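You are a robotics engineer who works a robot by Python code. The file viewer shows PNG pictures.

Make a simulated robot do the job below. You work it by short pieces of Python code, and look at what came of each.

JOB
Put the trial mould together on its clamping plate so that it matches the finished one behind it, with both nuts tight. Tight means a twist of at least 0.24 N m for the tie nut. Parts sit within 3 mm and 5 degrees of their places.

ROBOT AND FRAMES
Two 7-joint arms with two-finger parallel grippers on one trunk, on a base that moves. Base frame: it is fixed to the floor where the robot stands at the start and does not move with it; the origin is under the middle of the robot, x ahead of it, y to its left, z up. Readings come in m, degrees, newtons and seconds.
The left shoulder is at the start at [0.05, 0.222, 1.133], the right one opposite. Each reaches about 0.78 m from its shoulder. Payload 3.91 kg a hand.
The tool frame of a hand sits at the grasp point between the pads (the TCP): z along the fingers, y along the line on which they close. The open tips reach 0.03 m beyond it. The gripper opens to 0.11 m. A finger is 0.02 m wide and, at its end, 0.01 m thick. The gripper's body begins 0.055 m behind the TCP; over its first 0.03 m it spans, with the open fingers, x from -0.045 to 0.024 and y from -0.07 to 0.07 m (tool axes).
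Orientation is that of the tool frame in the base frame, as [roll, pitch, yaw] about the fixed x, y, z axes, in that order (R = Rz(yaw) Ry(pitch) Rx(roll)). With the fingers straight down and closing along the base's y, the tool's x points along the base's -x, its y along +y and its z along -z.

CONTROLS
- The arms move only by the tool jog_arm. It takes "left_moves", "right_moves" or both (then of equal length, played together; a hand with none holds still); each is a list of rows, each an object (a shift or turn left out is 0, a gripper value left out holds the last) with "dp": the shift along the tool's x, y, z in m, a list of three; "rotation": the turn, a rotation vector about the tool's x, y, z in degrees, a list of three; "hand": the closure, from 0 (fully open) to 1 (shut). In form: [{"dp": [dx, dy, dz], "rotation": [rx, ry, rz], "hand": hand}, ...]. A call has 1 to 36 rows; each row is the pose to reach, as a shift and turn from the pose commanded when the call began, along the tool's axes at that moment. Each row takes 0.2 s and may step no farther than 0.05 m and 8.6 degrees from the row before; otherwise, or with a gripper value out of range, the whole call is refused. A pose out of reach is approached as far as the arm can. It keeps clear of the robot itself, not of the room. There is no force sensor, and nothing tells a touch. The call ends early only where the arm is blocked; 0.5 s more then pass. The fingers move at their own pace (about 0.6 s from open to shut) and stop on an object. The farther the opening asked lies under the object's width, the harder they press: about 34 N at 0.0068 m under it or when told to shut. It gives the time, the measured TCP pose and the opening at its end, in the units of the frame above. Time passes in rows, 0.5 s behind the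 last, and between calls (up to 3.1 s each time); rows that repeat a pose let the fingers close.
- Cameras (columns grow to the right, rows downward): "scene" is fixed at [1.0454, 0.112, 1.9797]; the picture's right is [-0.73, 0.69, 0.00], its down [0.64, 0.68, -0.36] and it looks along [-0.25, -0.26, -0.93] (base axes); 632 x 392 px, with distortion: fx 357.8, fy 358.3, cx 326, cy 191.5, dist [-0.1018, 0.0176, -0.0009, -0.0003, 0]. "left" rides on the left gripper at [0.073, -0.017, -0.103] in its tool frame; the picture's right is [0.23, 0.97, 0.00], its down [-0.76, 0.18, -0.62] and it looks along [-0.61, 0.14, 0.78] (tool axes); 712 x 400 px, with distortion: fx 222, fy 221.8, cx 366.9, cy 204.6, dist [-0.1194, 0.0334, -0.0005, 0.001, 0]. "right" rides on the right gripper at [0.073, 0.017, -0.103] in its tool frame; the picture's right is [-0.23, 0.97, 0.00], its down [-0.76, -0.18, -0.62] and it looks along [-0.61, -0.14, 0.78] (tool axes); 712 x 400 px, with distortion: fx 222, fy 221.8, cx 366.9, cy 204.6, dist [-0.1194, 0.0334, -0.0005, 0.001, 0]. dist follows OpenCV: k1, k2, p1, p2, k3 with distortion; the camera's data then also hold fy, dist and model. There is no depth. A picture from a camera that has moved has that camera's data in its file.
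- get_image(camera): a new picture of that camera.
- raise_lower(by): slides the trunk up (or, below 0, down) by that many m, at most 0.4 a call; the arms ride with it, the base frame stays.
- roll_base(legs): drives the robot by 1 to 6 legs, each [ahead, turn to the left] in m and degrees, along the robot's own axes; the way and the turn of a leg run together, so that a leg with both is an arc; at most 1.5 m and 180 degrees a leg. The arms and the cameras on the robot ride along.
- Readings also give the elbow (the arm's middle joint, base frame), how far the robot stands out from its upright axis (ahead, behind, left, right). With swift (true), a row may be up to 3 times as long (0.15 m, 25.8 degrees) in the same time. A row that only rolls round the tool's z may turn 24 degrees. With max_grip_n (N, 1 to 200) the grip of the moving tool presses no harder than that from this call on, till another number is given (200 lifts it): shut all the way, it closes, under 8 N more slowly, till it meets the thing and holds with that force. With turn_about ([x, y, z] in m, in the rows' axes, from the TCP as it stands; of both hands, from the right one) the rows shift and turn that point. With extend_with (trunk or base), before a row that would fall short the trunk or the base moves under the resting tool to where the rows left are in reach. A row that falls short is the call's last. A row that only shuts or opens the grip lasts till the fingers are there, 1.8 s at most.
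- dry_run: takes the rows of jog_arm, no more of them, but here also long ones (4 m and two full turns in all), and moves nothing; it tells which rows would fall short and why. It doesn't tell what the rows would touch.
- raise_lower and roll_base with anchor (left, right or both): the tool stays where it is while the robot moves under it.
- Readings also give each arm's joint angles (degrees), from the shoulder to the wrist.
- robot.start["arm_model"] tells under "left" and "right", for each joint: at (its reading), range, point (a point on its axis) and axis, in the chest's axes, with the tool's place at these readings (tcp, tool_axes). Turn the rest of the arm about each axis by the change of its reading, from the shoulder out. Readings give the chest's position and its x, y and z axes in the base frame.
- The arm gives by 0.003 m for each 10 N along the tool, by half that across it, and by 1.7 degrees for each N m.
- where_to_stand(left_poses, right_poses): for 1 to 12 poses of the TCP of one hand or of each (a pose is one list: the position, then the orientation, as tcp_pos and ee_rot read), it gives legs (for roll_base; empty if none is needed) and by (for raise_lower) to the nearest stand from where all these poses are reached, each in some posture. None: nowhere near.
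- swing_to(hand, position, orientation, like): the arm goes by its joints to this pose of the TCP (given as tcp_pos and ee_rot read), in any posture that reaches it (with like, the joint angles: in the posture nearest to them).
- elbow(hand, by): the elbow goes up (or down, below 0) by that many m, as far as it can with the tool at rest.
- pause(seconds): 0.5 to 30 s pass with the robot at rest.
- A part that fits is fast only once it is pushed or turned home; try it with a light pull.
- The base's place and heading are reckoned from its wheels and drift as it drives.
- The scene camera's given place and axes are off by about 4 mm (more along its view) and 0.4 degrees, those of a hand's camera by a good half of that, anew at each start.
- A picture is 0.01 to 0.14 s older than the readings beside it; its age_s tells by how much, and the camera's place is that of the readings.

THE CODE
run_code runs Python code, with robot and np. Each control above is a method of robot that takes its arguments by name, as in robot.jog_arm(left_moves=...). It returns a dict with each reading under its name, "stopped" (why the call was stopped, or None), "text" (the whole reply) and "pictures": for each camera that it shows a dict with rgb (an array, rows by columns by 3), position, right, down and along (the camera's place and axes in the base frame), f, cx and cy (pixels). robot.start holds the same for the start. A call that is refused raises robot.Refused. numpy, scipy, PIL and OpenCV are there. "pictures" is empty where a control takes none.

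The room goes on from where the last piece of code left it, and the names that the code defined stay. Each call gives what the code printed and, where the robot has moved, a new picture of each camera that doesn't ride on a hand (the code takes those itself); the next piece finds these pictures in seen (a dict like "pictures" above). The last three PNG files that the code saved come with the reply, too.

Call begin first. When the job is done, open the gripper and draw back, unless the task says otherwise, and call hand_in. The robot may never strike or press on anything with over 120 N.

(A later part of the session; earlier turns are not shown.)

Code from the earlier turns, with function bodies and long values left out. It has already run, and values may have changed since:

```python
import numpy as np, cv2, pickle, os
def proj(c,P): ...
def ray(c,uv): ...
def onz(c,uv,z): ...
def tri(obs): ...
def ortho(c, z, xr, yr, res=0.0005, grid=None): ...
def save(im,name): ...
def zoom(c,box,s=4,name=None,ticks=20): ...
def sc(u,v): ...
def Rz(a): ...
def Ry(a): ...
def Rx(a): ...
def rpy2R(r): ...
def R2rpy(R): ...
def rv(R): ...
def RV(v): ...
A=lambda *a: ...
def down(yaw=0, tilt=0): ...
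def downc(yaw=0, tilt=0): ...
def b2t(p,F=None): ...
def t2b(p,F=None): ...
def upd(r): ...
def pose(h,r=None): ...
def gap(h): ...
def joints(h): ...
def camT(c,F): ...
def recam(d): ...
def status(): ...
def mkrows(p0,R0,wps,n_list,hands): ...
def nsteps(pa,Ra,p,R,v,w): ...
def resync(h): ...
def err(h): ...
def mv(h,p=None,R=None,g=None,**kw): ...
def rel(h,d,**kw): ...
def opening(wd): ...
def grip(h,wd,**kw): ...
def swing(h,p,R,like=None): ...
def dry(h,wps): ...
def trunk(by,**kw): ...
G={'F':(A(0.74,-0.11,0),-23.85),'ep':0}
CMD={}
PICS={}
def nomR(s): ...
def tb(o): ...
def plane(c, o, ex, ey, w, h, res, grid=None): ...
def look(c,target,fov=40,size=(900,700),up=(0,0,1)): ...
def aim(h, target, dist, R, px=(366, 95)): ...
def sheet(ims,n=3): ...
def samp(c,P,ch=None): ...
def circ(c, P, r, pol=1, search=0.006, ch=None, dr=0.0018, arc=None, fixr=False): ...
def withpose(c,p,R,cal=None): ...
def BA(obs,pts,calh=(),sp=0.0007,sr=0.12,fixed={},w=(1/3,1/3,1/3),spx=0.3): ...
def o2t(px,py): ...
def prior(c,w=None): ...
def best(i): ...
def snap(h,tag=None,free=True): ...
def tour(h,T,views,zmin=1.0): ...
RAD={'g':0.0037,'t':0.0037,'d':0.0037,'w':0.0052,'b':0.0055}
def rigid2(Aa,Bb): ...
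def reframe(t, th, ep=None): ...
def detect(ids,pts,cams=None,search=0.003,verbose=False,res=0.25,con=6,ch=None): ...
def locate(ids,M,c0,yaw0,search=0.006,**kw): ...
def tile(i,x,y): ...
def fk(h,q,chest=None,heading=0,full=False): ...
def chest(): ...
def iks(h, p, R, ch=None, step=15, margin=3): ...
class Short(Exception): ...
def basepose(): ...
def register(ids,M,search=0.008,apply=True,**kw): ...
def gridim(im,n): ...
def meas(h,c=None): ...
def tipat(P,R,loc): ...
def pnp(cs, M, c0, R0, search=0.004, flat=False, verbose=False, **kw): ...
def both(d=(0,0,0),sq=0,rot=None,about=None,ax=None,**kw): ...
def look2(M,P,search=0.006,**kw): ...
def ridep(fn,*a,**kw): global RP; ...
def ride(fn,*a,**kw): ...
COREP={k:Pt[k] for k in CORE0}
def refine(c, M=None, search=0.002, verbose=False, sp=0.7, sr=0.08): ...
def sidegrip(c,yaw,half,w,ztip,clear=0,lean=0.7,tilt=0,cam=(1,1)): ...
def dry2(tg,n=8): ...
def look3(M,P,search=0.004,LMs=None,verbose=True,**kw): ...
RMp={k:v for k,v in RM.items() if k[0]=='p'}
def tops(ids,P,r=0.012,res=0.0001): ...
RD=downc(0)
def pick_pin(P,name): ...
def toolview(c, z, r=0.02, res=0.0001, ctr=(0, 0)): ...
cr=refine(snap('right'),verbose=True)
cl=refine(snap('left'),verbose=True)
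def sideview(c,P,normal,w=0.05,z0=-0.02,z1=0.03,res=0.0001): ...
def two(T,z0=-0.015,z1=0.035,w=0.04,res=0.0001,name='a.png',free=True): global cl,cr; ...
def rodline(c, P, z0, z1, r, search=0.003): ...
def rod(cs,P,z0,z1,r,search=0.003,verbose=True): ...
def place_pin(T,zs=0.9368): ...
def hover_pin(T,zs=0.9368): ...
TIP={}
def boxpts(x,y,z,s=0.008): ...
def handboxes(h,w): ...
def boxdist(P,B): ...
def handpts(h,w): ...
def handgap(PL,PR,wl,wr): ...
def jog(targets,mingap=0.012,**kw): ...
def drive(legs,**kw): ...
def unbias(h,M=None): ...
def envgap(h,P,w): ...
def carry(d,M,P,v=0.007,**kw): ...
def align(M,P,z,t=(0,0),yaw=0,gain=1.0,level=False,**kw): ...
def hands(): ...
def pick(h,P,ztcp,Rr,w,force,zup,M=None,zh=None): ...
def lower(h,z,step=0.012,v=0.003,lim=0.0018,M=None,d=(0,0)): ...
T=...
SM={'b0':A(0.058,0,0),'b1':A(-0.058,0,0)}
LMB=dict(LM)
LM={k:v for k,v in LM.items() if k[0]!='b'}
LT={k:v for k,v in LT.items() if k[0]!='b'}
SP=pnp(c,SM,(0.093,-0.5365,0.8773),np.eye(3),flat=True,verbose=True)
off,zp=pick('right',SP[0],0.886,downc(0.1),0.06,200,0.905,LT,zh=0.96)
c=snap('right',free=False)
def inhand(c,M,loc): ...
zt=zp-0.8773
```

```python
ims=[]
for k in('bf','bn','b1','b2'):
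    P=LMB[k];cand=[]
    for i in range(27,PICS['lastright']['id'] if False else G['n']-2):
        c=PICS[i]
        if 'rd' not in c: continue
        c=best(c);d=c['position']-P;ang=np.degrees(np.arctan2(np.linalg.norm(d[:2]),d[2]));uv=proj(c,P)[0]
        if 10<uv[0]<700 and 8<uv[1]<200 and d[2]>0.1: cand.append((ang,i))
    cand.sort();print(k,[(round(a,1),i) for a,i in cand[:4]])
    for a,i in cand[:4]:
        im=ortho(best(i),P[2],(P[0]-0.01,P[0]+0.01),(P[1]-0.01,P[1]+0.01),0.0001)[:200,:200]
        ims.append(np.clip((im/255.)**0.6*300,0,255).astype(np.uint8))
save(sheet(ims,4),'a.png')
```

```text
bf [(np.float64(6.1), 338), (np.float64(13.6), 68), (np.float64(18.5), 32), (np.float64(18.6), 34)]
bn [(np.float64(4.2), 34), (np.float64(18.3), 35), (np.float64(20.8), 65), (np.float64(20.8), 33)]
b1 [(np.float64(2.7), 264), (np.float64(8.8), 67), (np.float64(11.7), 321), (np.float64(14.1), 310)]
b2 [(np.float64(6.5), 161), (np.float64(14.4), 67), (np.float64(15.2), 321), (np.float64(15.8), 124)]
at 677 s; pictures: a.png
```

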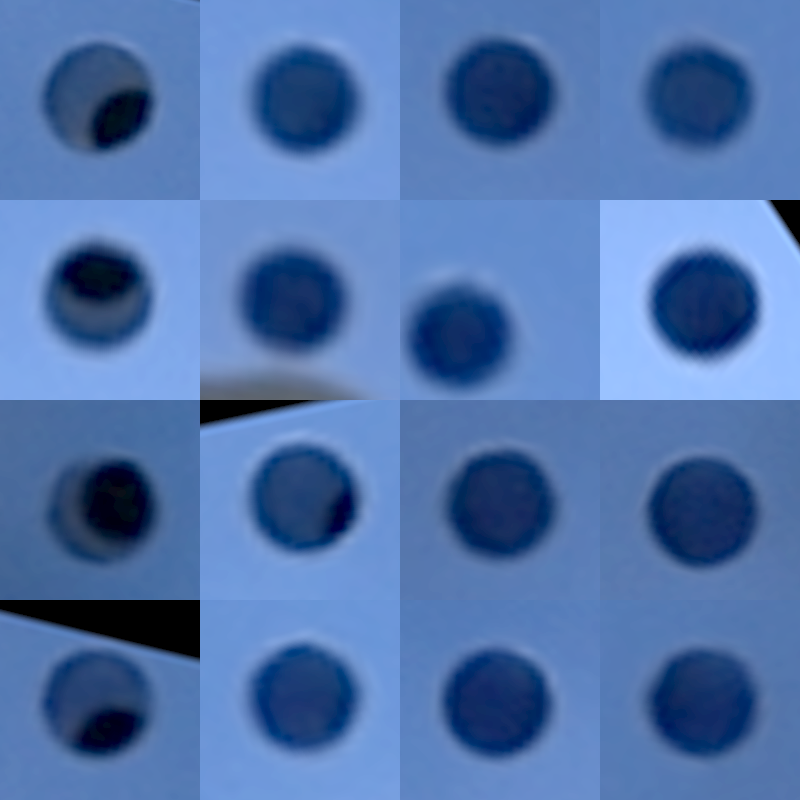

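```python
mv('right',A(0.09,-0.53,1.03),RD,v=0.02,quiet=True)
mv('right',A(0.001,-0.2,1.03),RD,v=0.025,quiet=True)
mv('right',A(0.001,-0.08,1.03),RD,v=0.015,quiet=True)
def servo(h,loc,target,Rt,n=3,tol=0.0003,M=None,gain=0.8):
    # bring the tool point loc to target, by the refined camera pose
    for k in range(n+1):
        c=refine(snap(h,free=False),M);P=c['p']+c['R']@A(loc);d=A(target)-P;r=rv(Rt@c['R'].T)
        print(' servo err mm',(-d*1e3).round(2),'deg',(-r).round(2))
        if (np.linalg.norm(d[:2])<tol and abs(d[2])<0.0012 and np.abs(r).max()<0.25) or k==n: break
        p0,R0=CMD[h];Q=RV(r*gain);P0=p0+R0@A(loc);R1=Q@R0
        mv(h,P0+d*A(gain,gain,1)-R1@A(loc),R1,v=0.004,hold=1,quiet=True)
    return c
locS=A(0.0571,0.0003,0.0648)
c=servo('right',locS,(0.058,-0.080,0.947),RD,n=4)
inhand(c,{'b0':SM['b0']},lambda v:(v[0],0,zt))
cl=refine(snap('left'),verbose=True)
SP=pnp(cl,SM,(0,-0.08,c['p'][2]-zt),np.eye(3),flat=True,verbose=True)
save(sheet([cl['rgb'],c['rgb']],1),'a.png')
```

```text
servo err mm [ 0.17  1.22 18.48] deg [ 0.02 -0.07  0.1 ]
 servo err mm [ 0.01 -0.78  1.11] deg [ 0.03 -0.04  0.1 ]
 servo err mm [-0.05  0.27 -0.32] deg [ 0.02 -0.03  0.13]
b0 [57.7  -3.73  8.8 ] r 4.6 res 0.59
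refine left [ 0.02 -0.57  0.77 -0.03 -0.01 -0.02] ['gF', 'tN', 'dF', 'w1', 'w2', 'w3'] px 0.14
pnp: too few []
at 686 s; pictures: scene, a.png
```

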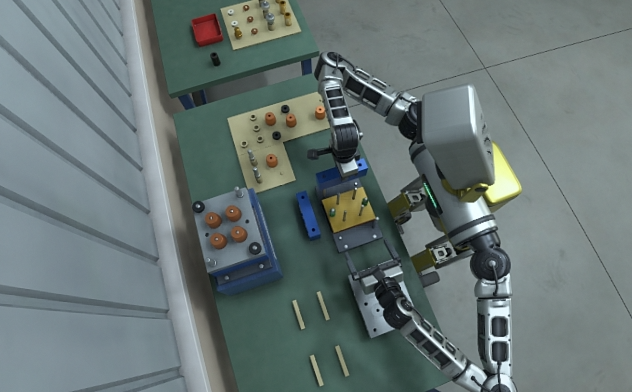

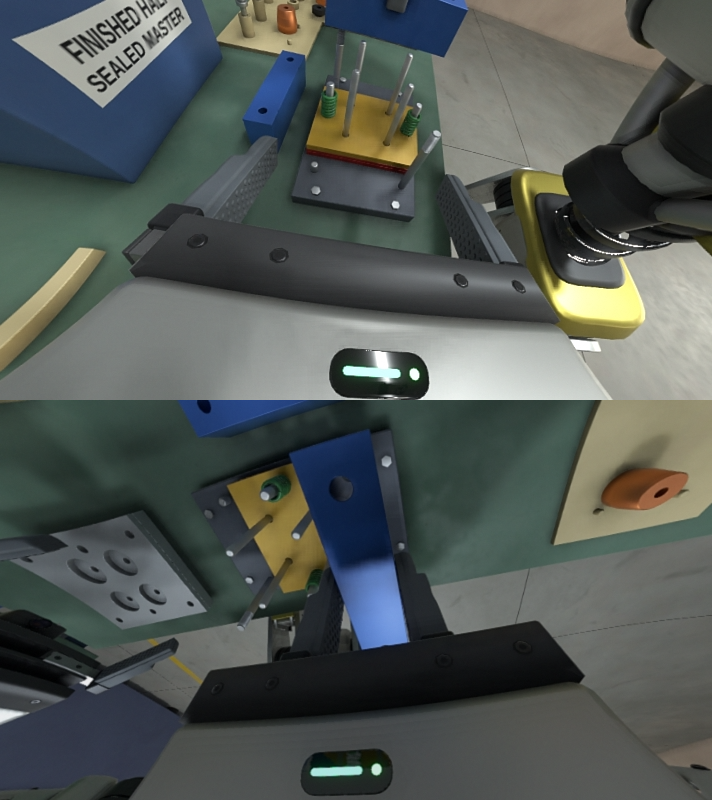

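```python
im=sideview(cl,(0,-0.062,0.9467),(0,1,0),0.19,-0.02,0.03,0.000125)
save(im,'a.png')
```

```text
at 686 s; pictures: a.png
```

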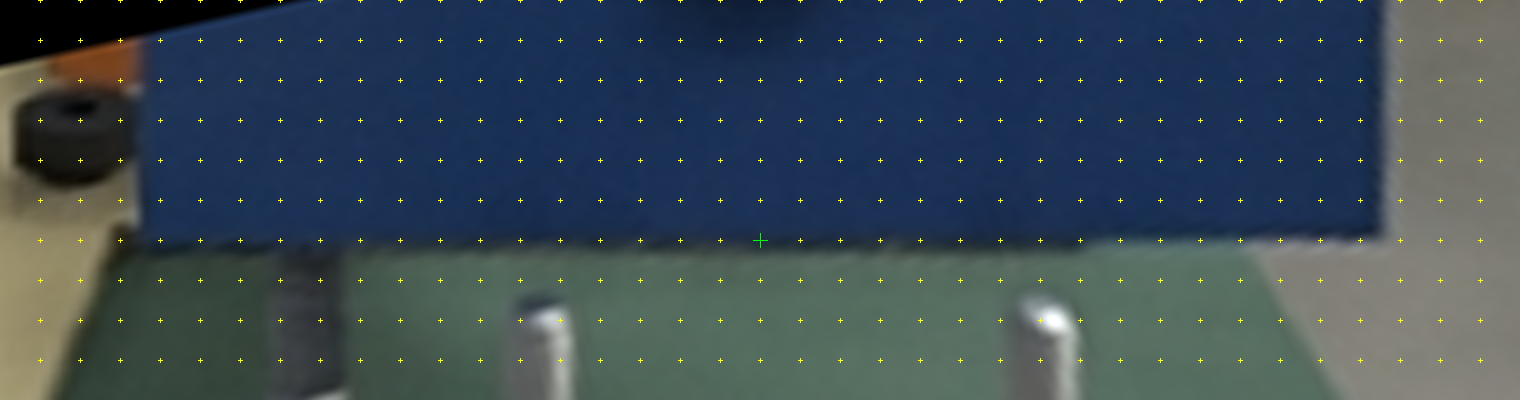

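```python
def lower(h,z,step=0.012,v=0.003,lim=0.0018,M=None,d=(0,0),rlim=0.6,xy=None,gain=0.5):
    c=refine(snap(h,free=False),M);b=(c['p']-CMD[h][0])[2];r0=rv(c['R']@CMD[h][1].T);first=True
    while CMD[h][0][2]+b>z+0.0002:
        dz=min(step,CMD[h][0][2]+b-z);dd=A(d)*first
        if xy is not None: dd=dd+np.clip((A(xy)-c['p'][:2])*gain,-0.0004,0.0004)
        rel(h,(dd[0],dd[1],-dz),v=v,hold=1,quiet=True);first=False
        c=refine(snap(h,free=False),M);e=c['p']-CMD[h][0];r=rv(c['R']@CMD[h][1].T)
        print(' TCP',c['p'],'defl',(e*1e3).round(1),r.round(2))
        if e[2]-b>lim or np.abs(r-r0).max()>rlim: print('contact');return False
    return True
ok=lower('right',1.002,step=0.0025,v=0.001)
cl=refine(snap('left'));cr=refine(snap('right',free=False))
save(sideview(cl,(0,-0.062,cr['p'][2]-0.0648),(0,1,0),0.19,-0.02,0.03,0.000125),'a.png')
```

```text
TCP [ 0.0013 -0.0789  1.0094] defl [0.4 1.2 1.4] [ 0.08 -0.12  0.26]
 TCP [ 0.0012 -0.0794  1.0068] defl [0.2 0.8 1.3] [ 0.14 -0.1   0.25]
 TCP [ 0.0005 -0.0805  1.0048] defl [-0.4 -0.4  1.8] [ 0.08 -0.14  0.29]
 TCP [ 0.0012 -0.0796  1.0026] defl [0.2 0.5 1.5] [ 0.09 -0.18  0.3 ]
at 690 s; pictures: scene, a.png
```

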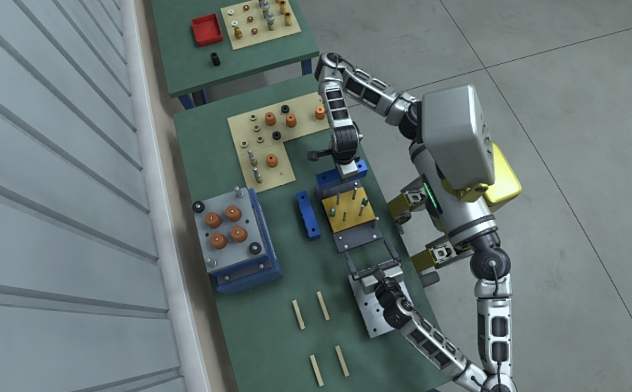

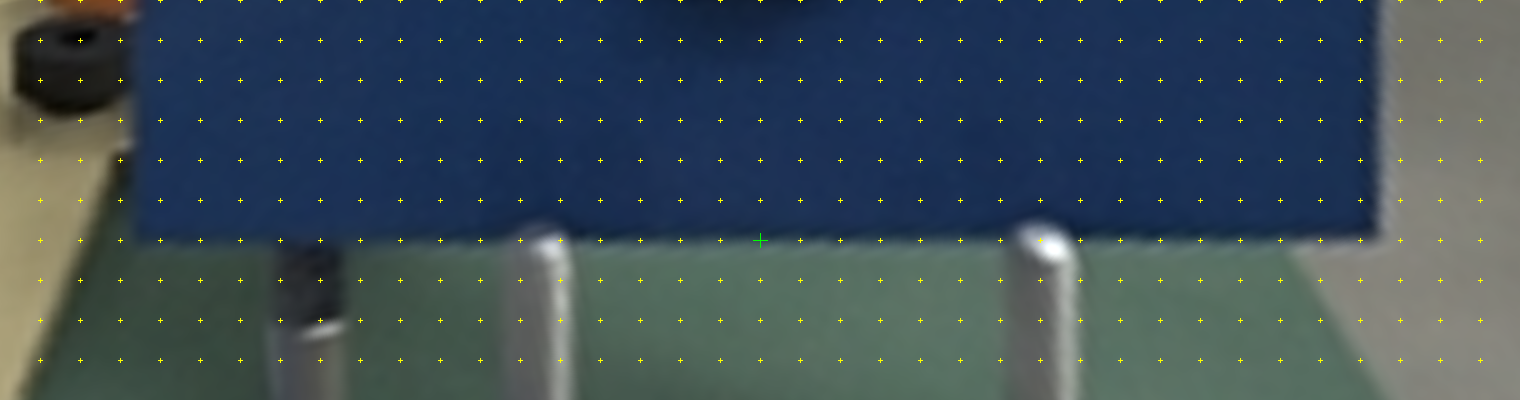

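```python
mv('right',None,Rz(-0.2)@CMD['right'][1],quiet=True)
ok=lower('right',0.921,step=0.012,v=0.003,xy=(0.0009,-0.0797))
if ok: ok=lower('right',0.9058,step=0.003,v=0.001,xy=(0.0009,-0.0797))
cl=refine(snap('left'));cr=refine(snap('right',free=False))
save(sheet([cl['rgb'],cr['rgb']],1),'a.png')
```

```text
TCP [ 0.0018 -0.0801  0.9908] defl [0.6 0.2 1.7] [ 0.1  -0.14 -0.01]
 TCP [ 0.0006 -0.0788  0.978 ] defl [-0.2  1.2  0.9] [ 0.08 -0.13 -0.03]
 TCP [ 0.0007 -0.0797  0.9667] defl [-0.3  0.8  1.7] [ 0.14 -0.12 -0.02]
 TCP [ 0.0007 -0.0799  0.9536] defl [-0.3  0.5  0.5] [ 0.13 -0.13 -0.02]
 TCP [ 0.0009 -0.08    0.942 ] defl [-0.2  0.3  0.9] [ 0.13 -0.11  0.06]
 TCP [ 0.0017 -0.0801  0.9306] defl [0.6 0.1 1.5] [ 0.13 -0.07  0.01]
 TCP [ 0.0013 -0.0801  0.9201] defl [ 0.5 -0.1  0.9] [ 0.1  -0.11  0.05]
 TCP [ 0.0008 -0.08    0.9173] defl [ 0.1 -0.2  1.1] [ 0.08 -0.08 -0.01]
 TCP [ 0.0007 -0.08    0.9149] defl [-0.1 -0.3  1.8] [ 0.1  -0.07 -0.01]
 TCP [ 0.0009 -0.0802  0.9125] defl [ 0.1 -0.7  2.3] [ 0.1  -0.15  0.03]
 TCP [ 0.0008 -0.0794  0.9085] defl [-0.  -0.2  1.3] [-0.11 -0.05  0.17]
 TCP [ 0.0008 -0.0795  0.907 ] defl [-0.1 -0.1  2.1] [-0.02 -0.08  0.12]
at 705 s; pictures: scene, a.png
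```

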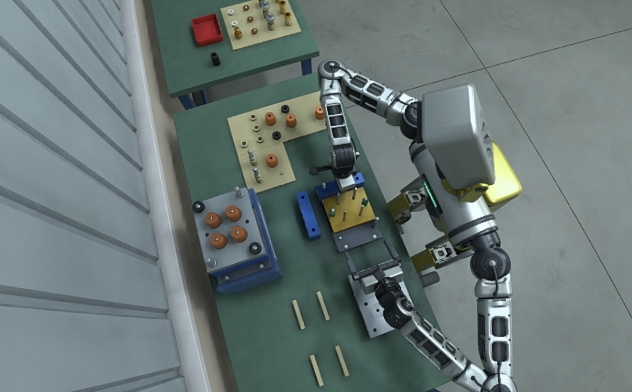

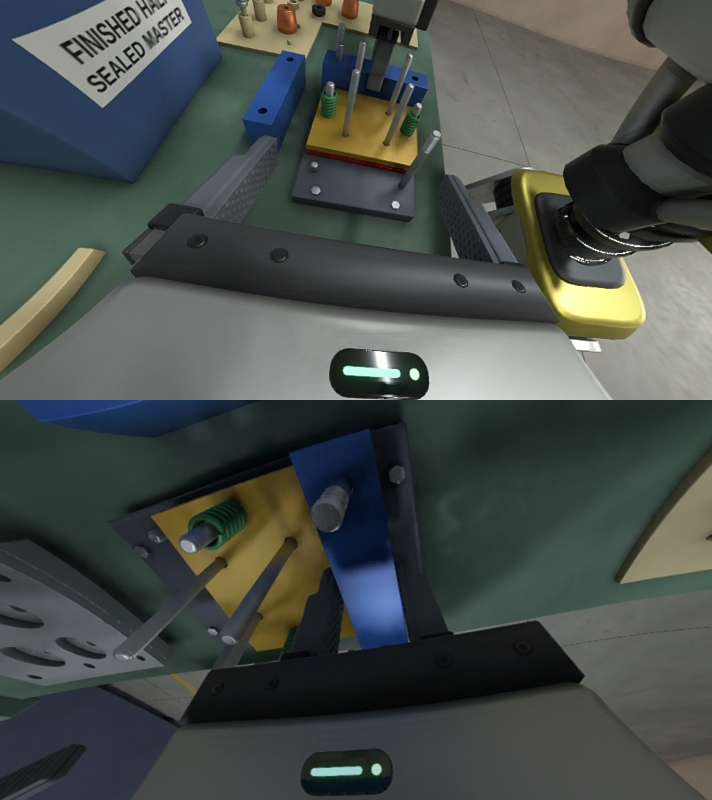

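```python
lower('right',0.9055,step=0.0015,v=0.001)
grip('right',0.052,quiet=True);rel('right',(0,0,0.12),v=0.015,quiet=True)
cl=refine(snap('left'));cr=refine(snap('right'))
f=circ(cr,(-0.058,-0.08,0.8973),0.0055);f2=circ(cl,(-0.058,-0.08,0.8973),0.0055)
print(f,f2)
if f and f2: print(tri([(cr,f['uv']),(cl,f2['uv'])]))
mv('left',A(0.01,0.27,0.985),downc(-90,68),quiet=True)
R1=down(-91.1)
mv('right',A(0.12,-0.07,1.02),R1,opening(0.06),quiet=True)
mv('right',A(0.132,-0.06,0.99),R1,quiet=True)
c=refine(snap('right'),verbose=True)
SP=pnp(c,SM,(0.132,-0.026,0.8773),Rz(88.9),flat=True,verbose=True)
save(sheet([cl['rgb'],c['rgb']],1),'a.png');status()
```

```text
TCP [ 0.0009 -0.0794  0.907 ] defl [ 0.1 -0.   3.6] [-0.12 -0.11  0.16]
{'P': array([-0.0583, -0.0794,  0.8973]), 'r': np.float64(0.005258101544045509), 'uv': array([379.3598, 172.1791]), 'res': 0.09077585525773396, 'con': 17.48636166254683} {'P': array([-0.0582, -0.0799,  0.8973]), 'r': np.float64(0.0050874599829599295), 'uv': array([414.5084,  77.9962]), 'res': 0.1502879782561235, 'con': 23.080627123514862}
(array([-0.0581, -0.0795,  0.8976]), [0.04, 0.03])
refine right [ 0.05  0.1  -0.03  0.   -0.   -0.  ] ['gF'] px 0.02
pnp [ 0.1316 -0.026   0.8773] rpy [ 0.   0.  88.9] ['b0', 'b1'] px 0.06
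left [0.0107 0.2703 0.9851] z [ 0.002 -0.926 -0.378] y [-1.    -0.001 -0.002] gap 0.1099 q [ 61.2  87.9 -68.  129.8 -30.5  49.9 -76.7] elb [-0.217  0.622  1.078]
right [ 0.13   -0.0609  0.9909] z [ 0. -0. -1.] y [ 1.    -0.014  0.   ] gap 0.0598 q [ 98.9  42.4 -83.7 104.6 -80.3 100.2 -25.6] elb [-0.013 -0.306  1.128]
base [-0.292   0.1009] -0.01 chest [-0.2953  0.1019  1.0871] out [0.481, 0.293, 0.582, 0.471] t 713.9
at 714 s; pictures: scene, a.png
```

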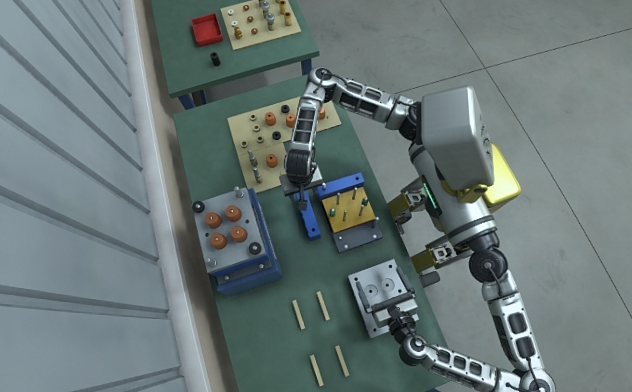

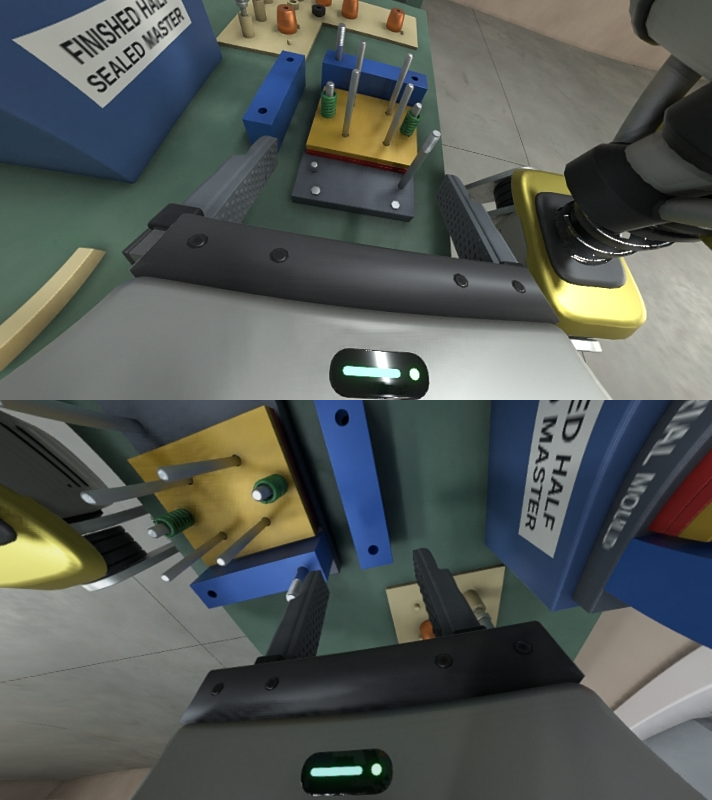

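```python
off,zp=pick('right',SP[0],0.886,R1,0.06,200,1.04,None,zh=0.99)
zt=zp-0.8773
c=snap('right',free=False)
h0=inhand(G['pickc'],{'b0':SM['b0']},lambda v:(v[0],0,zt));h1=inhand(c,{'b0':SM['b0']},lambda v:(v[0],0,zt))
mv('right',A(0.10,0.0,1.04),RD,v=0.02,w=5,quiet=True)
mv('right',A(0.0,0.08,1.04),RD,v=0.02,quiet=True)
locS=h0['b0']+A(-0.116,0,0.056);print(locS)
c=servo('right',locS,(-0.058,0.080,0.9472),RD,n=4)
cl=refine(snap('left'),verbose=True)
save(sideview(cl,(0,0.098,0.9472),(0,1,0),0.19,-0.03,0.03,0.000125),'b.png')
save(sheet([cl['rgb'],c['rgb']],1),'a.png');status()
```

```text
offset [ 0.2  1.1 -4.7]
right at [ 0.1316 -0.0259  0.886 ] err mm [-0.2 -0.7  0.7] deg [-0.  -0.1  0.2] gap 0.0359 elb z 1.08
part in tool [-0.3 -0.2 -0. ] TCP z 0.8863
right at [ 0.1306 -0.0241  1.0411] err mm [-1.   1.9  1.1] deg [-0.  -0.1  0.3] gap 0.0359 elb z 1.16
b0 [57.81  0.25  9.  ] r 5.7 res 0.01
b0 [57.82  0.26  9.  ] r 5.7 res 0.04
[-0.0582  0.0002  0.065 ]
 servo err mm [-1.66 -2.38 29.46] deg [0.04 0.04 0.26]
 servo err mm [1.25 1.35 0.48] deg [-0.05  0.05 -0.1 ]
 servo err mm [ 0.37  0.45 -0.78] deg [ 0.01  0.1  -0.16]
 servo err mm [ 0.3  -0.21 -0.62] deg [-0.11 -0.17  0.12]
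 servo err mm [-0.78 -0.95 -0.8 ] deg [-0.1  -0.19 -0.  ]
refine left [ 0.67 -0.92  0.78 -0.06 -0.03  0.02] ['dF', 'w1', 'w3'] px 0.15
left [0.0104 0.2696 0.9835] z [ 0.    -0.926 -0.378] y [-1.     0.    -0.001] gap 0.1099 q [ 61.1  87.8 -68.1 129.8 -30.5  49.8 -76.9] elb [-0.218  0.619  1.083]
right [-0.0017  0.0796  1.0105] z [ 0.003 -0.002 -1.   ] y [-0.    -1.     0.002] gap 0.0359 q [114.2  21.4 -89.3 118.7 -65.7  87.6  97.1] elb [ 0.018 -0.209  1.206]
base [-0.292   0.1009] -0.01 chest [-0.2956  0.1024  1.089 ] out [0.393, 0.293, 0.582, 0.364] t 731.1
at 731 s; pictures: scene, b.png, a.png
```

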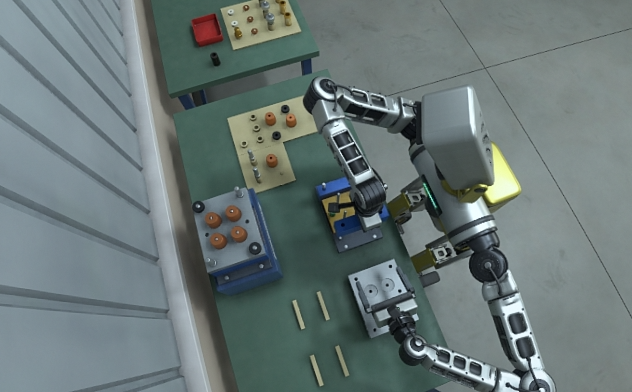

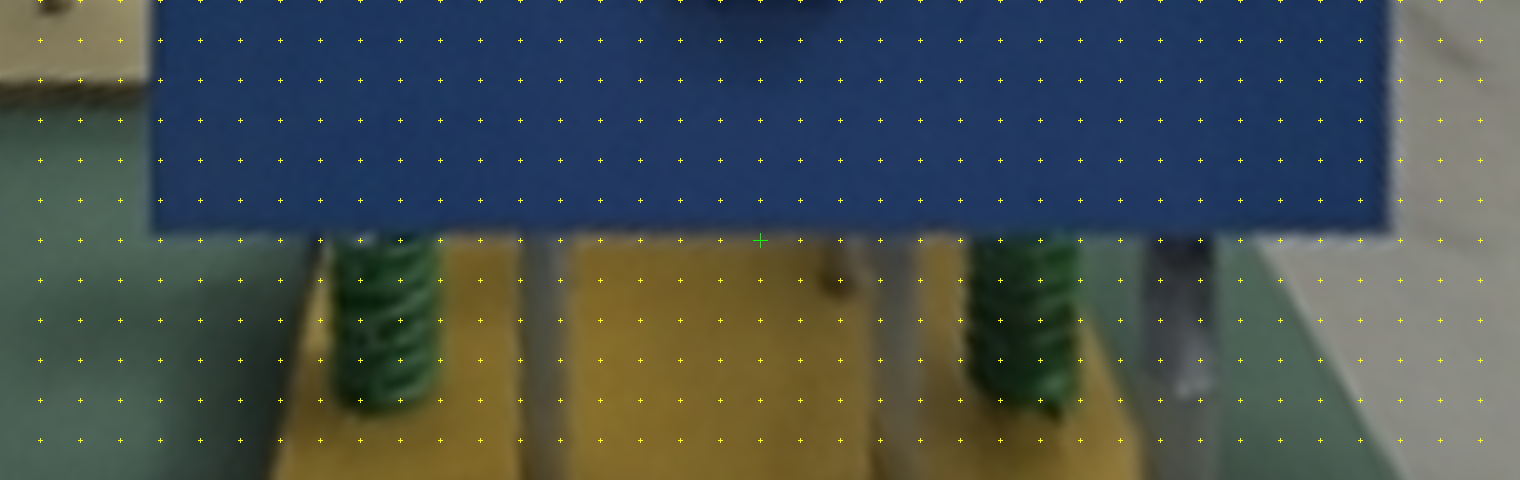

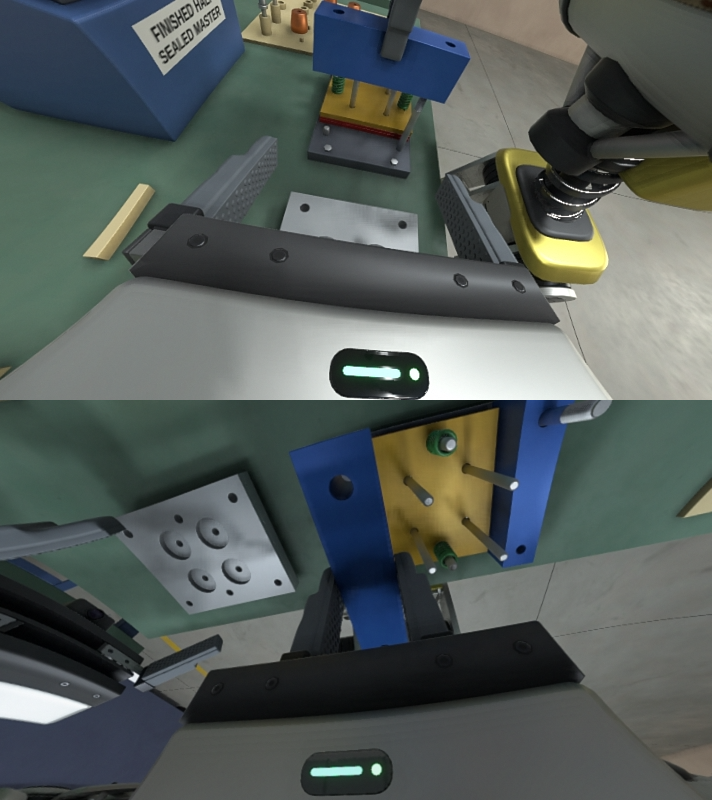

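```python
LM2=dict(LM);LM2.update(COREP);LM2['bR']=A(-0.0581,-0.0796,0.8975);LM2.pop('dN')
refine(c,LM2,verbose=True)
c=servo('right',locS,(-0.058,0.080,0.9468),RD,n=4,M=LM2,gain=0.6,tol=0.0004)
cl=refine(snap('left'),LM2,verbose=True)
save(sideview(cl,(0,0.098,0.9468),(0,1,0),0.19,-0.03,0.03,0.000125),'b.png')
pnp(cl,SM,(0,0.08,c['p'][2]-zt),np.eye(3),flat=True,verbose=True)
```

```text
refine right [-0.05 -0.02  0.6   0.04  0.01  0.01] ['gF', 'c0', 'c1', 'c2', 'c3', 'c4', 'c5', 'bR'] px 0.26
 servo err mm [-0.87 -0.9   0.2 ] deg [-0.06 -0.18 -0.  ]
 servo err mm [-0.12 -0.   -0.15] deg [-0.11 -0.21  0.05]
refine left [ 0.96 -1.43  0.55 -0.04 -0.03 -0.01] ['dF', 'w1', 'w3', 'c2', 'c5'] px 0.28
pnp [-0.0005  0.081   1.0029] rpy [0.   0.   0.08] ['b0', 'b1'] px 0.21
at 732 s; pictures: scene, b.png
```

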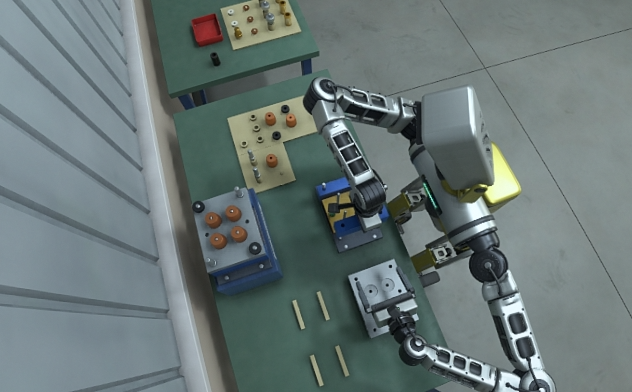

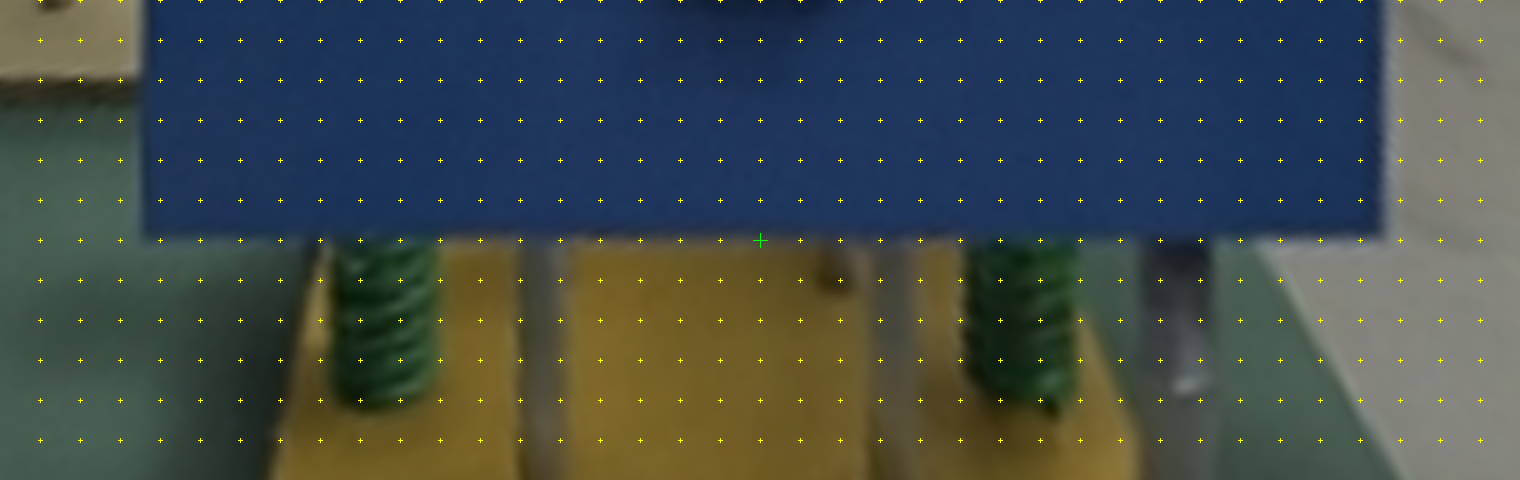

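```python
xy=(0.0003,0.0802)
ok=lower('right',1.002,step=0.0025,v=0.001,M=LM2,xy=xy)
if ok: ok=lower('right',0.9215,step=0.012,v=0.003,xy=xy,M=LM2)
if ok: ok=lower('right',0.906,step=0.003,v=0.001,xy=xy,M=LM2)
cl=refine(snap('left'),LM2);cr=refine(snap('right',free=False),LM2)
save(sheet([cl['rgb'],cr['rgb']],1),'a.png')
save(sideview(cl,(0,0.098,0.8413),(0,1,0),0.19,-0.03,0.07,0.000125),'b.png')
```

```text
TCP [0.0007 0.0804 1.0101] defl [ 0.1 -0.4  1.4] [-0.25 -0.3   0.16]
 TCP [0.0011 0.0804 1.0073] defl [ 0.6 -0.3  1.1] [-0.22 -0.26  0.16]
 TCP [0.0005 0.0807 1.0049] defl [0.5 0.  1.3] [-0.21 -0.28  0.15]
 TCP [0.0002 0.0798 1.0024] defl [ 0.2 -0.6  1.1] [-0.21 -0.28  0.15]
 TCP [-0.0003  0.0801  0.9901] defl [-0.4 -0.5  0.8] [-0.21 -0.29  0.16]
 TCP [-0.      0.0807  0.9784] defl [-0.3  0.1  1.1] [-0.22 -0.22  0.16]
 TCP [0.0006 0.0805 0.9663] defl [0.2 0.2 1. ] [-0.21 -0.3   0.13]
 TCP [-0.0001  0.0808  0.9536] defl [-0.5  0.6  0.3] [-0.24 -0.27  0.17]
 TCP [-0.0001  0.08    0.942 ] defl [-0.6  0.1  0.6] [-0.23 -0.25  0.14]
 TCP [0.001  0.0799 0.9307] defl [ 0.2 -0.1  1.4] [-0.24 -0.19  0.14]
 TCP [0.0006 0.0801 0.9216] defl [ 0.2 -0.1  1.2] [-0.16 -0.2   0.1 ]
 TCP [-0.      0.0807  0.9183] defl [-0.3  0.5  0.9] [-0.18 -0.31  0.12]
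 TCP [0.0001 0.0798 0.916 ] defl [-0.3 -0.1  1.5] [-0.19 -0.24  0.18]
 TCP [0.0002 0.0796 0.9132] defl [-0.3 -0.5  1.8] [ 0.06 -0.13  0.08]
 TCP [0.0005 0.0798 0.9089] defl [-0.1 -0.7  0.5] [-0.01 -0.14  0.11]
 TCP [-0.      0.0806  0.9066] defl [-0.5 -0.   1.1] [-0.07 -0.24  0.13]
 TCP [-0.      0.0806  0.9065] defl [-0.7  0.2  1.7] [-0.06 -0.17  0.12]
at 751 s; pictures: scene, a.png, b.png
```

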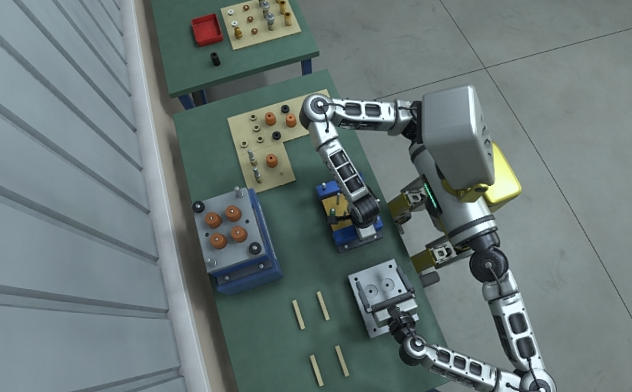

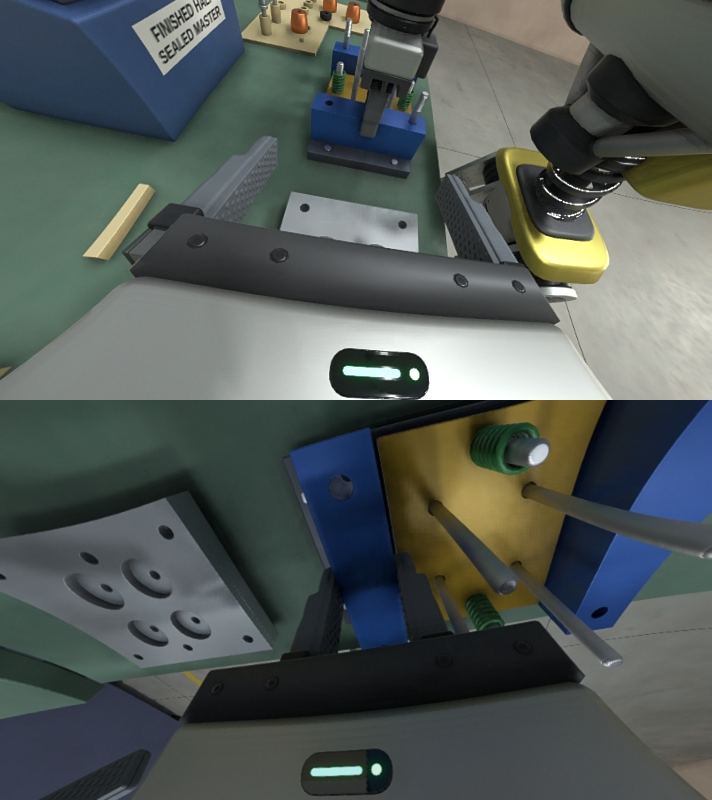

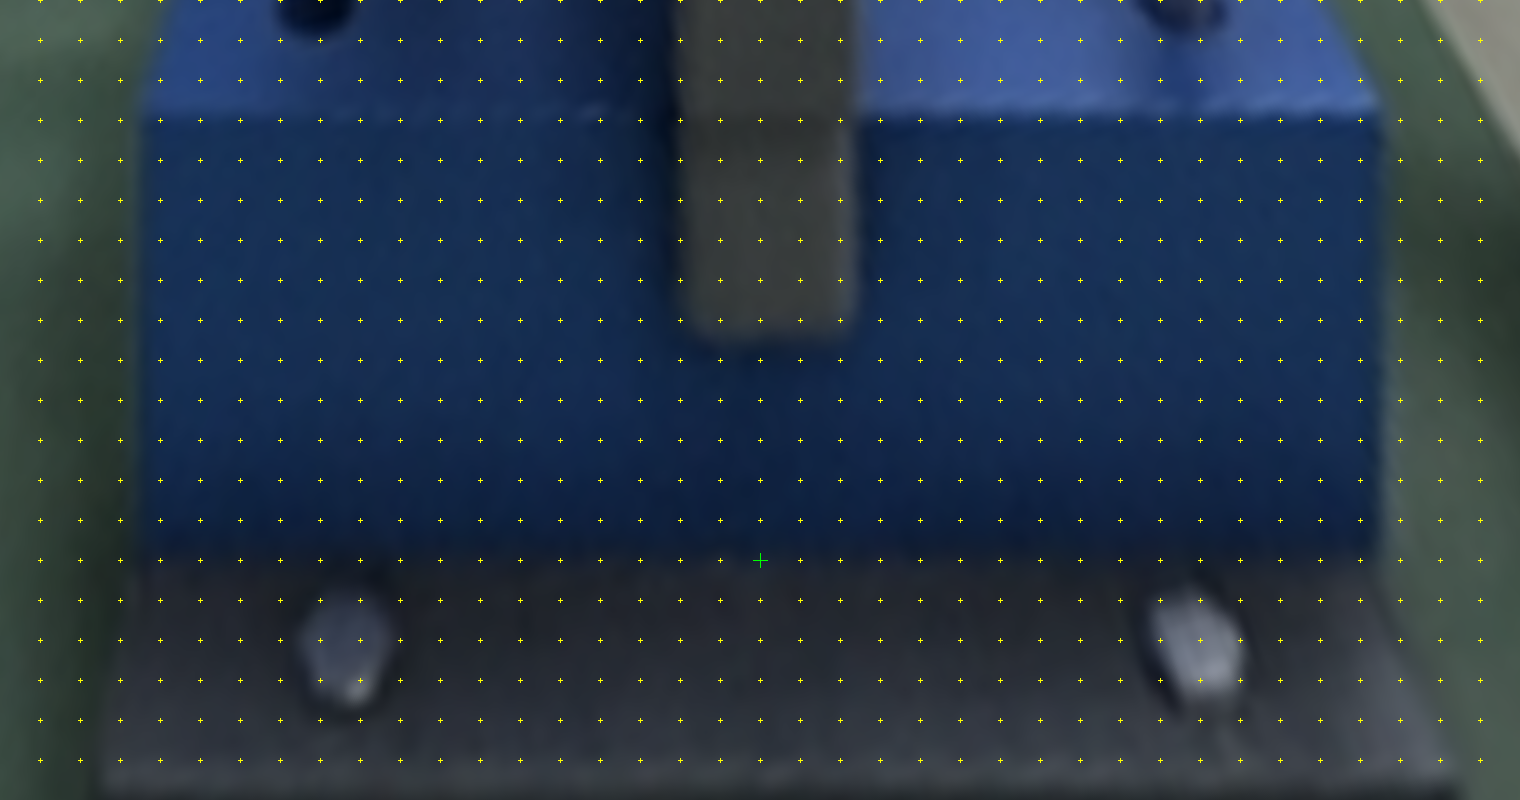

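```python
grip('right',0.052,quiet=True);rel('right',(0,0,0.13),v=0.015,quiet=True)
cs=[]
for P,Rr in[(A(-0.03,0,1.05),downc(0)),(A(0,-0.04,1.05),down(-90)),(A(0.04,0,1.05),down(-20))]:
    mv('right',P,Rr,0.0,quiet=True);cs.append(refine(snap('right'),LM2,verbose=True))
for k,P in list(TIP.items())+[('bL',A(0.058,0.08,0.8975))]:
    o=[]
    for c in cs:
        f=circ(c,P,0.0028,-1,0.002,dr=0.001) if k[0]=='p' else circ(c,P,0.0055,1,0.002)
        if f and f['res']<0.2:o.append((c,f['uv']))
    if len(o)>1:
        Q,e=tri(o);print(k,Q,((Q-P)*1e3).round(2),e)
        if k[0]=='p':TIP[k]=Q
        else: LM2['bL']=Q
tt,tth,e=rigid2([RMp[k] for k in TIP],[TIP[k] for k in TIP]);print('pin pattern',tt,tth,e)
mv('right',A(0,-0.04,1.06),down(-90),quiet=True);mv('right',A(0,-0.02,1.06),RD,1.0,quiet=True)
mv('left',A(0.02,0.35,1.06),downc(-90,20),quiet=True);mv('left',A(0.0,0.42,1.02),RD,1.0,quiet=True)
status()
```

```text
refine right [ 0.83 -0.53  0.34 -0.   -0.04  0.  ] ['gF', 'gN', 'tN', 'c0', 'c1', 'c2', 'c3', 'c4', 'c5', 'bR'] px 0.27
refine right [ 0.88 -0.07  0.31 -0.   -0.03 -0.01] ['gF', 'gN', 'bR'] px 0.22
refine right [ 0.3  -0.63  0.24 -0.04 -0.01 -0.08] ['gF', 'gN', 'w1', 'c2', 'bR'] px 0.26
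p0 [0.0278 0.0298 0.9529] [-0.03  0.35  0.  ] [0.05, 0.13, 0.07]
p1 [ 0.027  -0.0299  0.9532] [ 0.07 -0.12 -0.23] [0.14, 0.25, 0.17]
p2 [-0.0286  0.0307  0.9532] [ 0.16 -0.16  0.42] [0.09, 0.18, 0.15]
p3 [-0.029  -0.0294  0.9531] [ 0.36 -0.27  0.15] [0.07, 0.13, 0.08]
bL [0.0575 0.0802 0.8979] [-0.47  0.2   0.36] [0.0, 0.0]
pin pattern [-0.0007  0.0003] -0.5977541304173487 [0.2237 0.1048 0.232  0.0303]
left [0.0022 0.4203 1.0209] z [ 0.005 -0.    -1.   ] y [-0.004 -1.    -0.   ] gap 0.0003 q [ 84.3  80.9 -57.6 129.3 -73.3 110.9  50.9] elb [-0.181  0.616  1.101]
right [-0.001  -0.0206  1.0603] z [ 0.002  0.002 -1.   ] y [ 0.003 -1.    -0.002] gap 0.0 q [131.3  41.7 -99.7 125.5 -54.7  87.8  80.3] elb [-0.064 -0.304  1.251]
base [-0.292   0.1009] -0.01 chest [-0.2946  0.1025  1.0971] out [0.397, 0.293, 0.579, 0.468] t 771.0
at 771 s; pictures: scene
```

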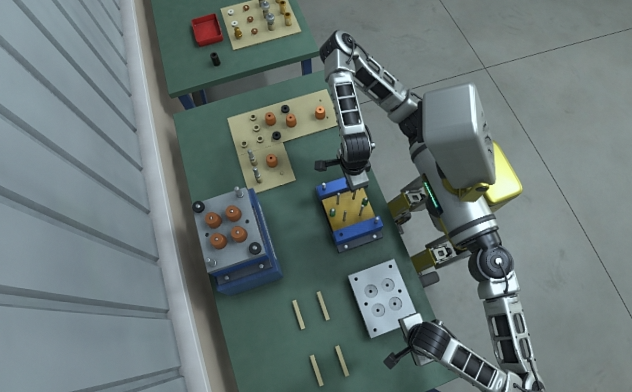

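```python
KM={'c0':A(0.058,0.08,0),'c1':A(0.056,0,0),'c2':A(0.058,-0.08,0),'c3':A(-0.058,0.08,0),'c4':A(-0.056,0,0),'c5':A(-0.058,-0.08,0),'k0':A(0.028,0.03,0),'k1':A(0.028,-0.03,0),'k2':A(-0.028,0.03,0),'k3':A(-0.028,-0.03,0)}
LM3={k:v for k,v in LM2.items() if k[0] not in 'cd'}
KP=(A(0.0003,0.30,0.8599),np.eye(3))
jog(sidegrip(KP[0],0,0.098,0.0,1.0,0.008,lean=1.0),v=0.025,quiet=True)
jog(sidegrip(KP[0],0,0.098,0.0,0.875,0.006,lean=1.0),v=0.015);status()
KP=look2(KM,KP)
jog(sidegrip(KP[0],0,0.098,0.0,0.8385,0.005,lean=1.0),v=0.008,quiet=True)
both(sq=0.0115,v=0.002,hold=1)
KP=look2(KM,KP)
both((0,0,0.010),v=0.002,hold=1)
KP=look2(KM,(KP[0]+A(0,0,0.005),KP[1]))
save(sheet([PICS['lastleft']['rgb'],PICS['lastright']['rgb']],1),'a.png')
```

```text
left at [0.0008 0.4134 0.9049] err mm [ 0.5 -0.1  0.1] deg [ 0.3  0.1 -0.2] gap 0.0003 elb z 1.09
right at [-0.0012  0.1867  0.905 ] err mm [-1.5  0.2  0.2] deg [-0.2  0.3  0.3] gap 0.0 elb z 1.22
left [0.0008 0.4134 0.9049] z [-0.002 -0.012 -1.   ] y [-0.004 -1.     0.012] gap 0.0003 q [ 67.8  85.1 -67.6 134.4 -90.5  91.   48.6] elb [-0.201  0.62   1.086]
right [-0.0012  0.1867  0.905 ] z [-0.005  0.014 -1.   ] y [ 0.005 -1.    -0.014] gap 0.0 q [ 115.5   -4.6 -110.6  104.8  -68.6   62.6   99.5] elb [ 0.027 -0.076  1.22 ]
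base [-0.292   0.1009] -0.01 chest [-0.2946  0.1026  1.097 ] out [0.398, 0.293, 0.581, 0.293] t 775.4
left plate [-0.0008  0.2998  0.8599] [-0.13 -0.08  0.1 ] in tool [-0.0019  0.1134  0.0461] defl [ 1.1  0.3 -0.3] [ 0.3  0.1 -0.2]
right plate [0.0001 0.3    0.8594] [0.14 0.1  0.05] in tool [ 0.0007 -0.1124  0.0471] defl [-0.2  0.5  0.1] [-0.2  0.2  0.3]
left at [0.0011 0.407  0.8676] err mm [ 1.5  6.  -0.7] deg [ 1.2 -0.1  0.2] gap 0.0003 elb z 1.08
right at [-0.0006  0.193   0.8694] err mm [-0.2 -5.9  1.1] deg [-1.1  0.  -0. ] gap 0.0 elb z 1.20
left plate [-0.0005  0.3001  0.8593] [-0.16 -0.14  0.09] in tool [-0.0024  0.1071  0.0081] defl [ 1.9  6.3 -0.5] [ 1.2 -0.1  0.2]
right plate [-0.0004  0.3001  0.8601] [ 0.11  0.02 -0.05] in tool [-0.     -0.1071  0.0093] defl [-0.1 -5.8  1.3] [-1.1 -0.  -0. ]
left at [0.0013 0.4075 0.8738] err mm [ 1.7  6.6 -4.5] deg [ 1.4  0.3 -0. ] gap 0.0003 elb z 1.08
right at [-0.0013  0.1931  0.8739] err mm [-0.9 -5.8 -4.4] deg [-1.3  0.3  0.1] gap 0.0 elb z 1.21
left plate [-0.0003  0.3008  0.8646] [ 0.25  0.16 -0.08] in tool [-0.0024  0.1072  0.0085] defl [ 2.4  7.  -4.5] [1.4 0.2 0. ]
right plate [-0.0013  0.3005  0.8654] [ 0.49  0.26 -0.08] in tool [ 0.0002 -0.107   0.0082] defl [-1.  -5.3 -4.1] [-1.3  0.2  0.1]
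at 780 s; pictures: scene, a.png
```

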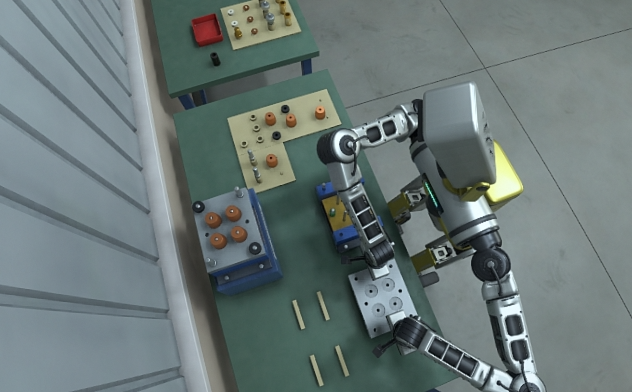

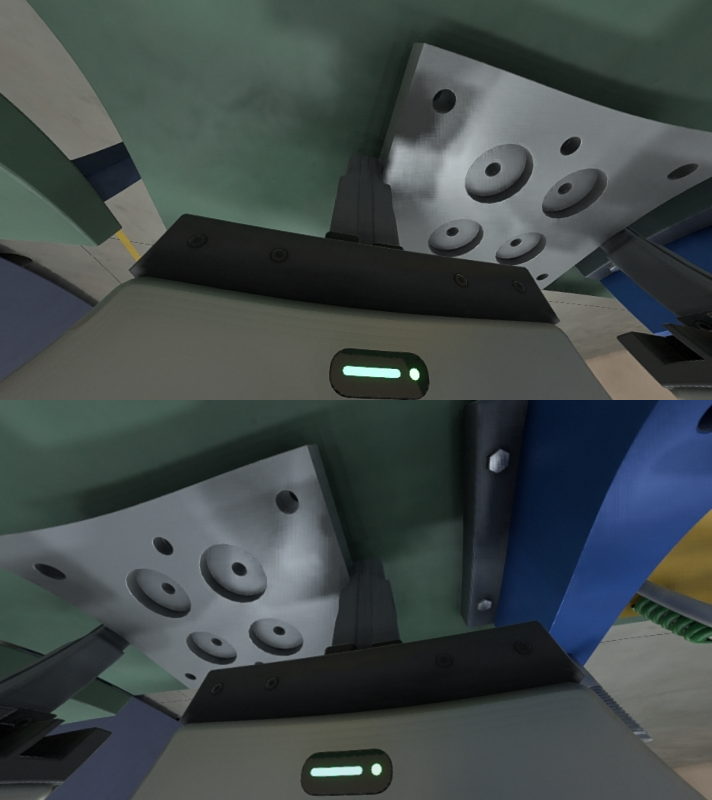

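```python
both(sq=0.0008,v=0.002,quiet=True)
both((0.01,0.01,0.003),v=0.007,quiet=True);both((-0.01,-0.01,0),v=0.007,quiet=True)
KP=look2(KM,(KP[0]+A(0,0,0.003),KP[1]))
zin=[ (PICS['last'+h]['R'].T@(KP[0]-PICS['last'+h]['p']))[2] for h in('left','right')];print(zin)
assert max(zin)<0.0105
KP=carry((0,0,0.06),KM,KP,v=0.006)
KP=carry((0,0,0.997-KP[0][2]),KM,KP,v=0.006);status()
```

```text
left plate [-0.0016  0.2997  0.8686] [ 0.16  0.09 -0.05] in tool [-0.0024  0.1071  0.0082] defl [ 1.1  6.6 -3.6] [1.5 0.2 0.1]
right plate [-0.0014  0.2986  0.8686] [ 0.37  0.11 -0.09] in tool [ 0.0002 -0.107   0.0081] defl [-1.1 -8.  -3.7] [-1.5  0.   0. ]
[np.float64(0.008215974475410141), np.float64(0.00805962927387077)]
left plate [-0.0012  0.3001  0.9273] [0.24 0.16 0.09] in tool [-0.0023  0.1072  0.0083] defl [ 1.2  7.1 -4.7] [1.5 0.3 0.2]
right plate [-0.0024  0.3008  0.9274] [0.53 0.29 0.08] in tool [ 0.     -0.1069  0.0078] defl [-1.8 -5.7 -5.1] [-1.6  0.2  0.1]
left plate [-0.0007  0.3     0.9978] [ 0.47  0.06 -0.04] in tool [-0.0024  0.1072  0.0088] defl [ 2.   7.  -3.4] [1.5 0.2 0.1]
right plate [-0.0015  0.2996  0.9986] [0.86 0.19 0.01] in tool [ 0.0002 -0.1068  0.0072] defl [-1.1 -6.8 -4.1] [-1.6  0.1  0.1]
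left [0.0016 0.4062 1.0075] z [-0.003  0.009 -1.   ] y [-0.    -1.    -0.009] gap 0.0003 q [ 78.6  78.7 -54.9 131.7 -75.4 109.8  54.7] elb [-0.17   0.612  1.099]
right [-0.0022  0.1928  1.0062] z [-0.002 -0.009 -1.   ] y [ 0.003 -1.     0.009] gap 0.0 q [ 123.6   -2.4 -100.4  100.   -57.7   75.2   94.8] elb [ 0.005 -0.087  1.266]
base [-0.292   0.1009] -0.01 chest [-0.2928  0.1025  1.1021] out [0.398, 0.293, 0.578, 0.293] t 787.5
at 788 s; pictures: scene
```

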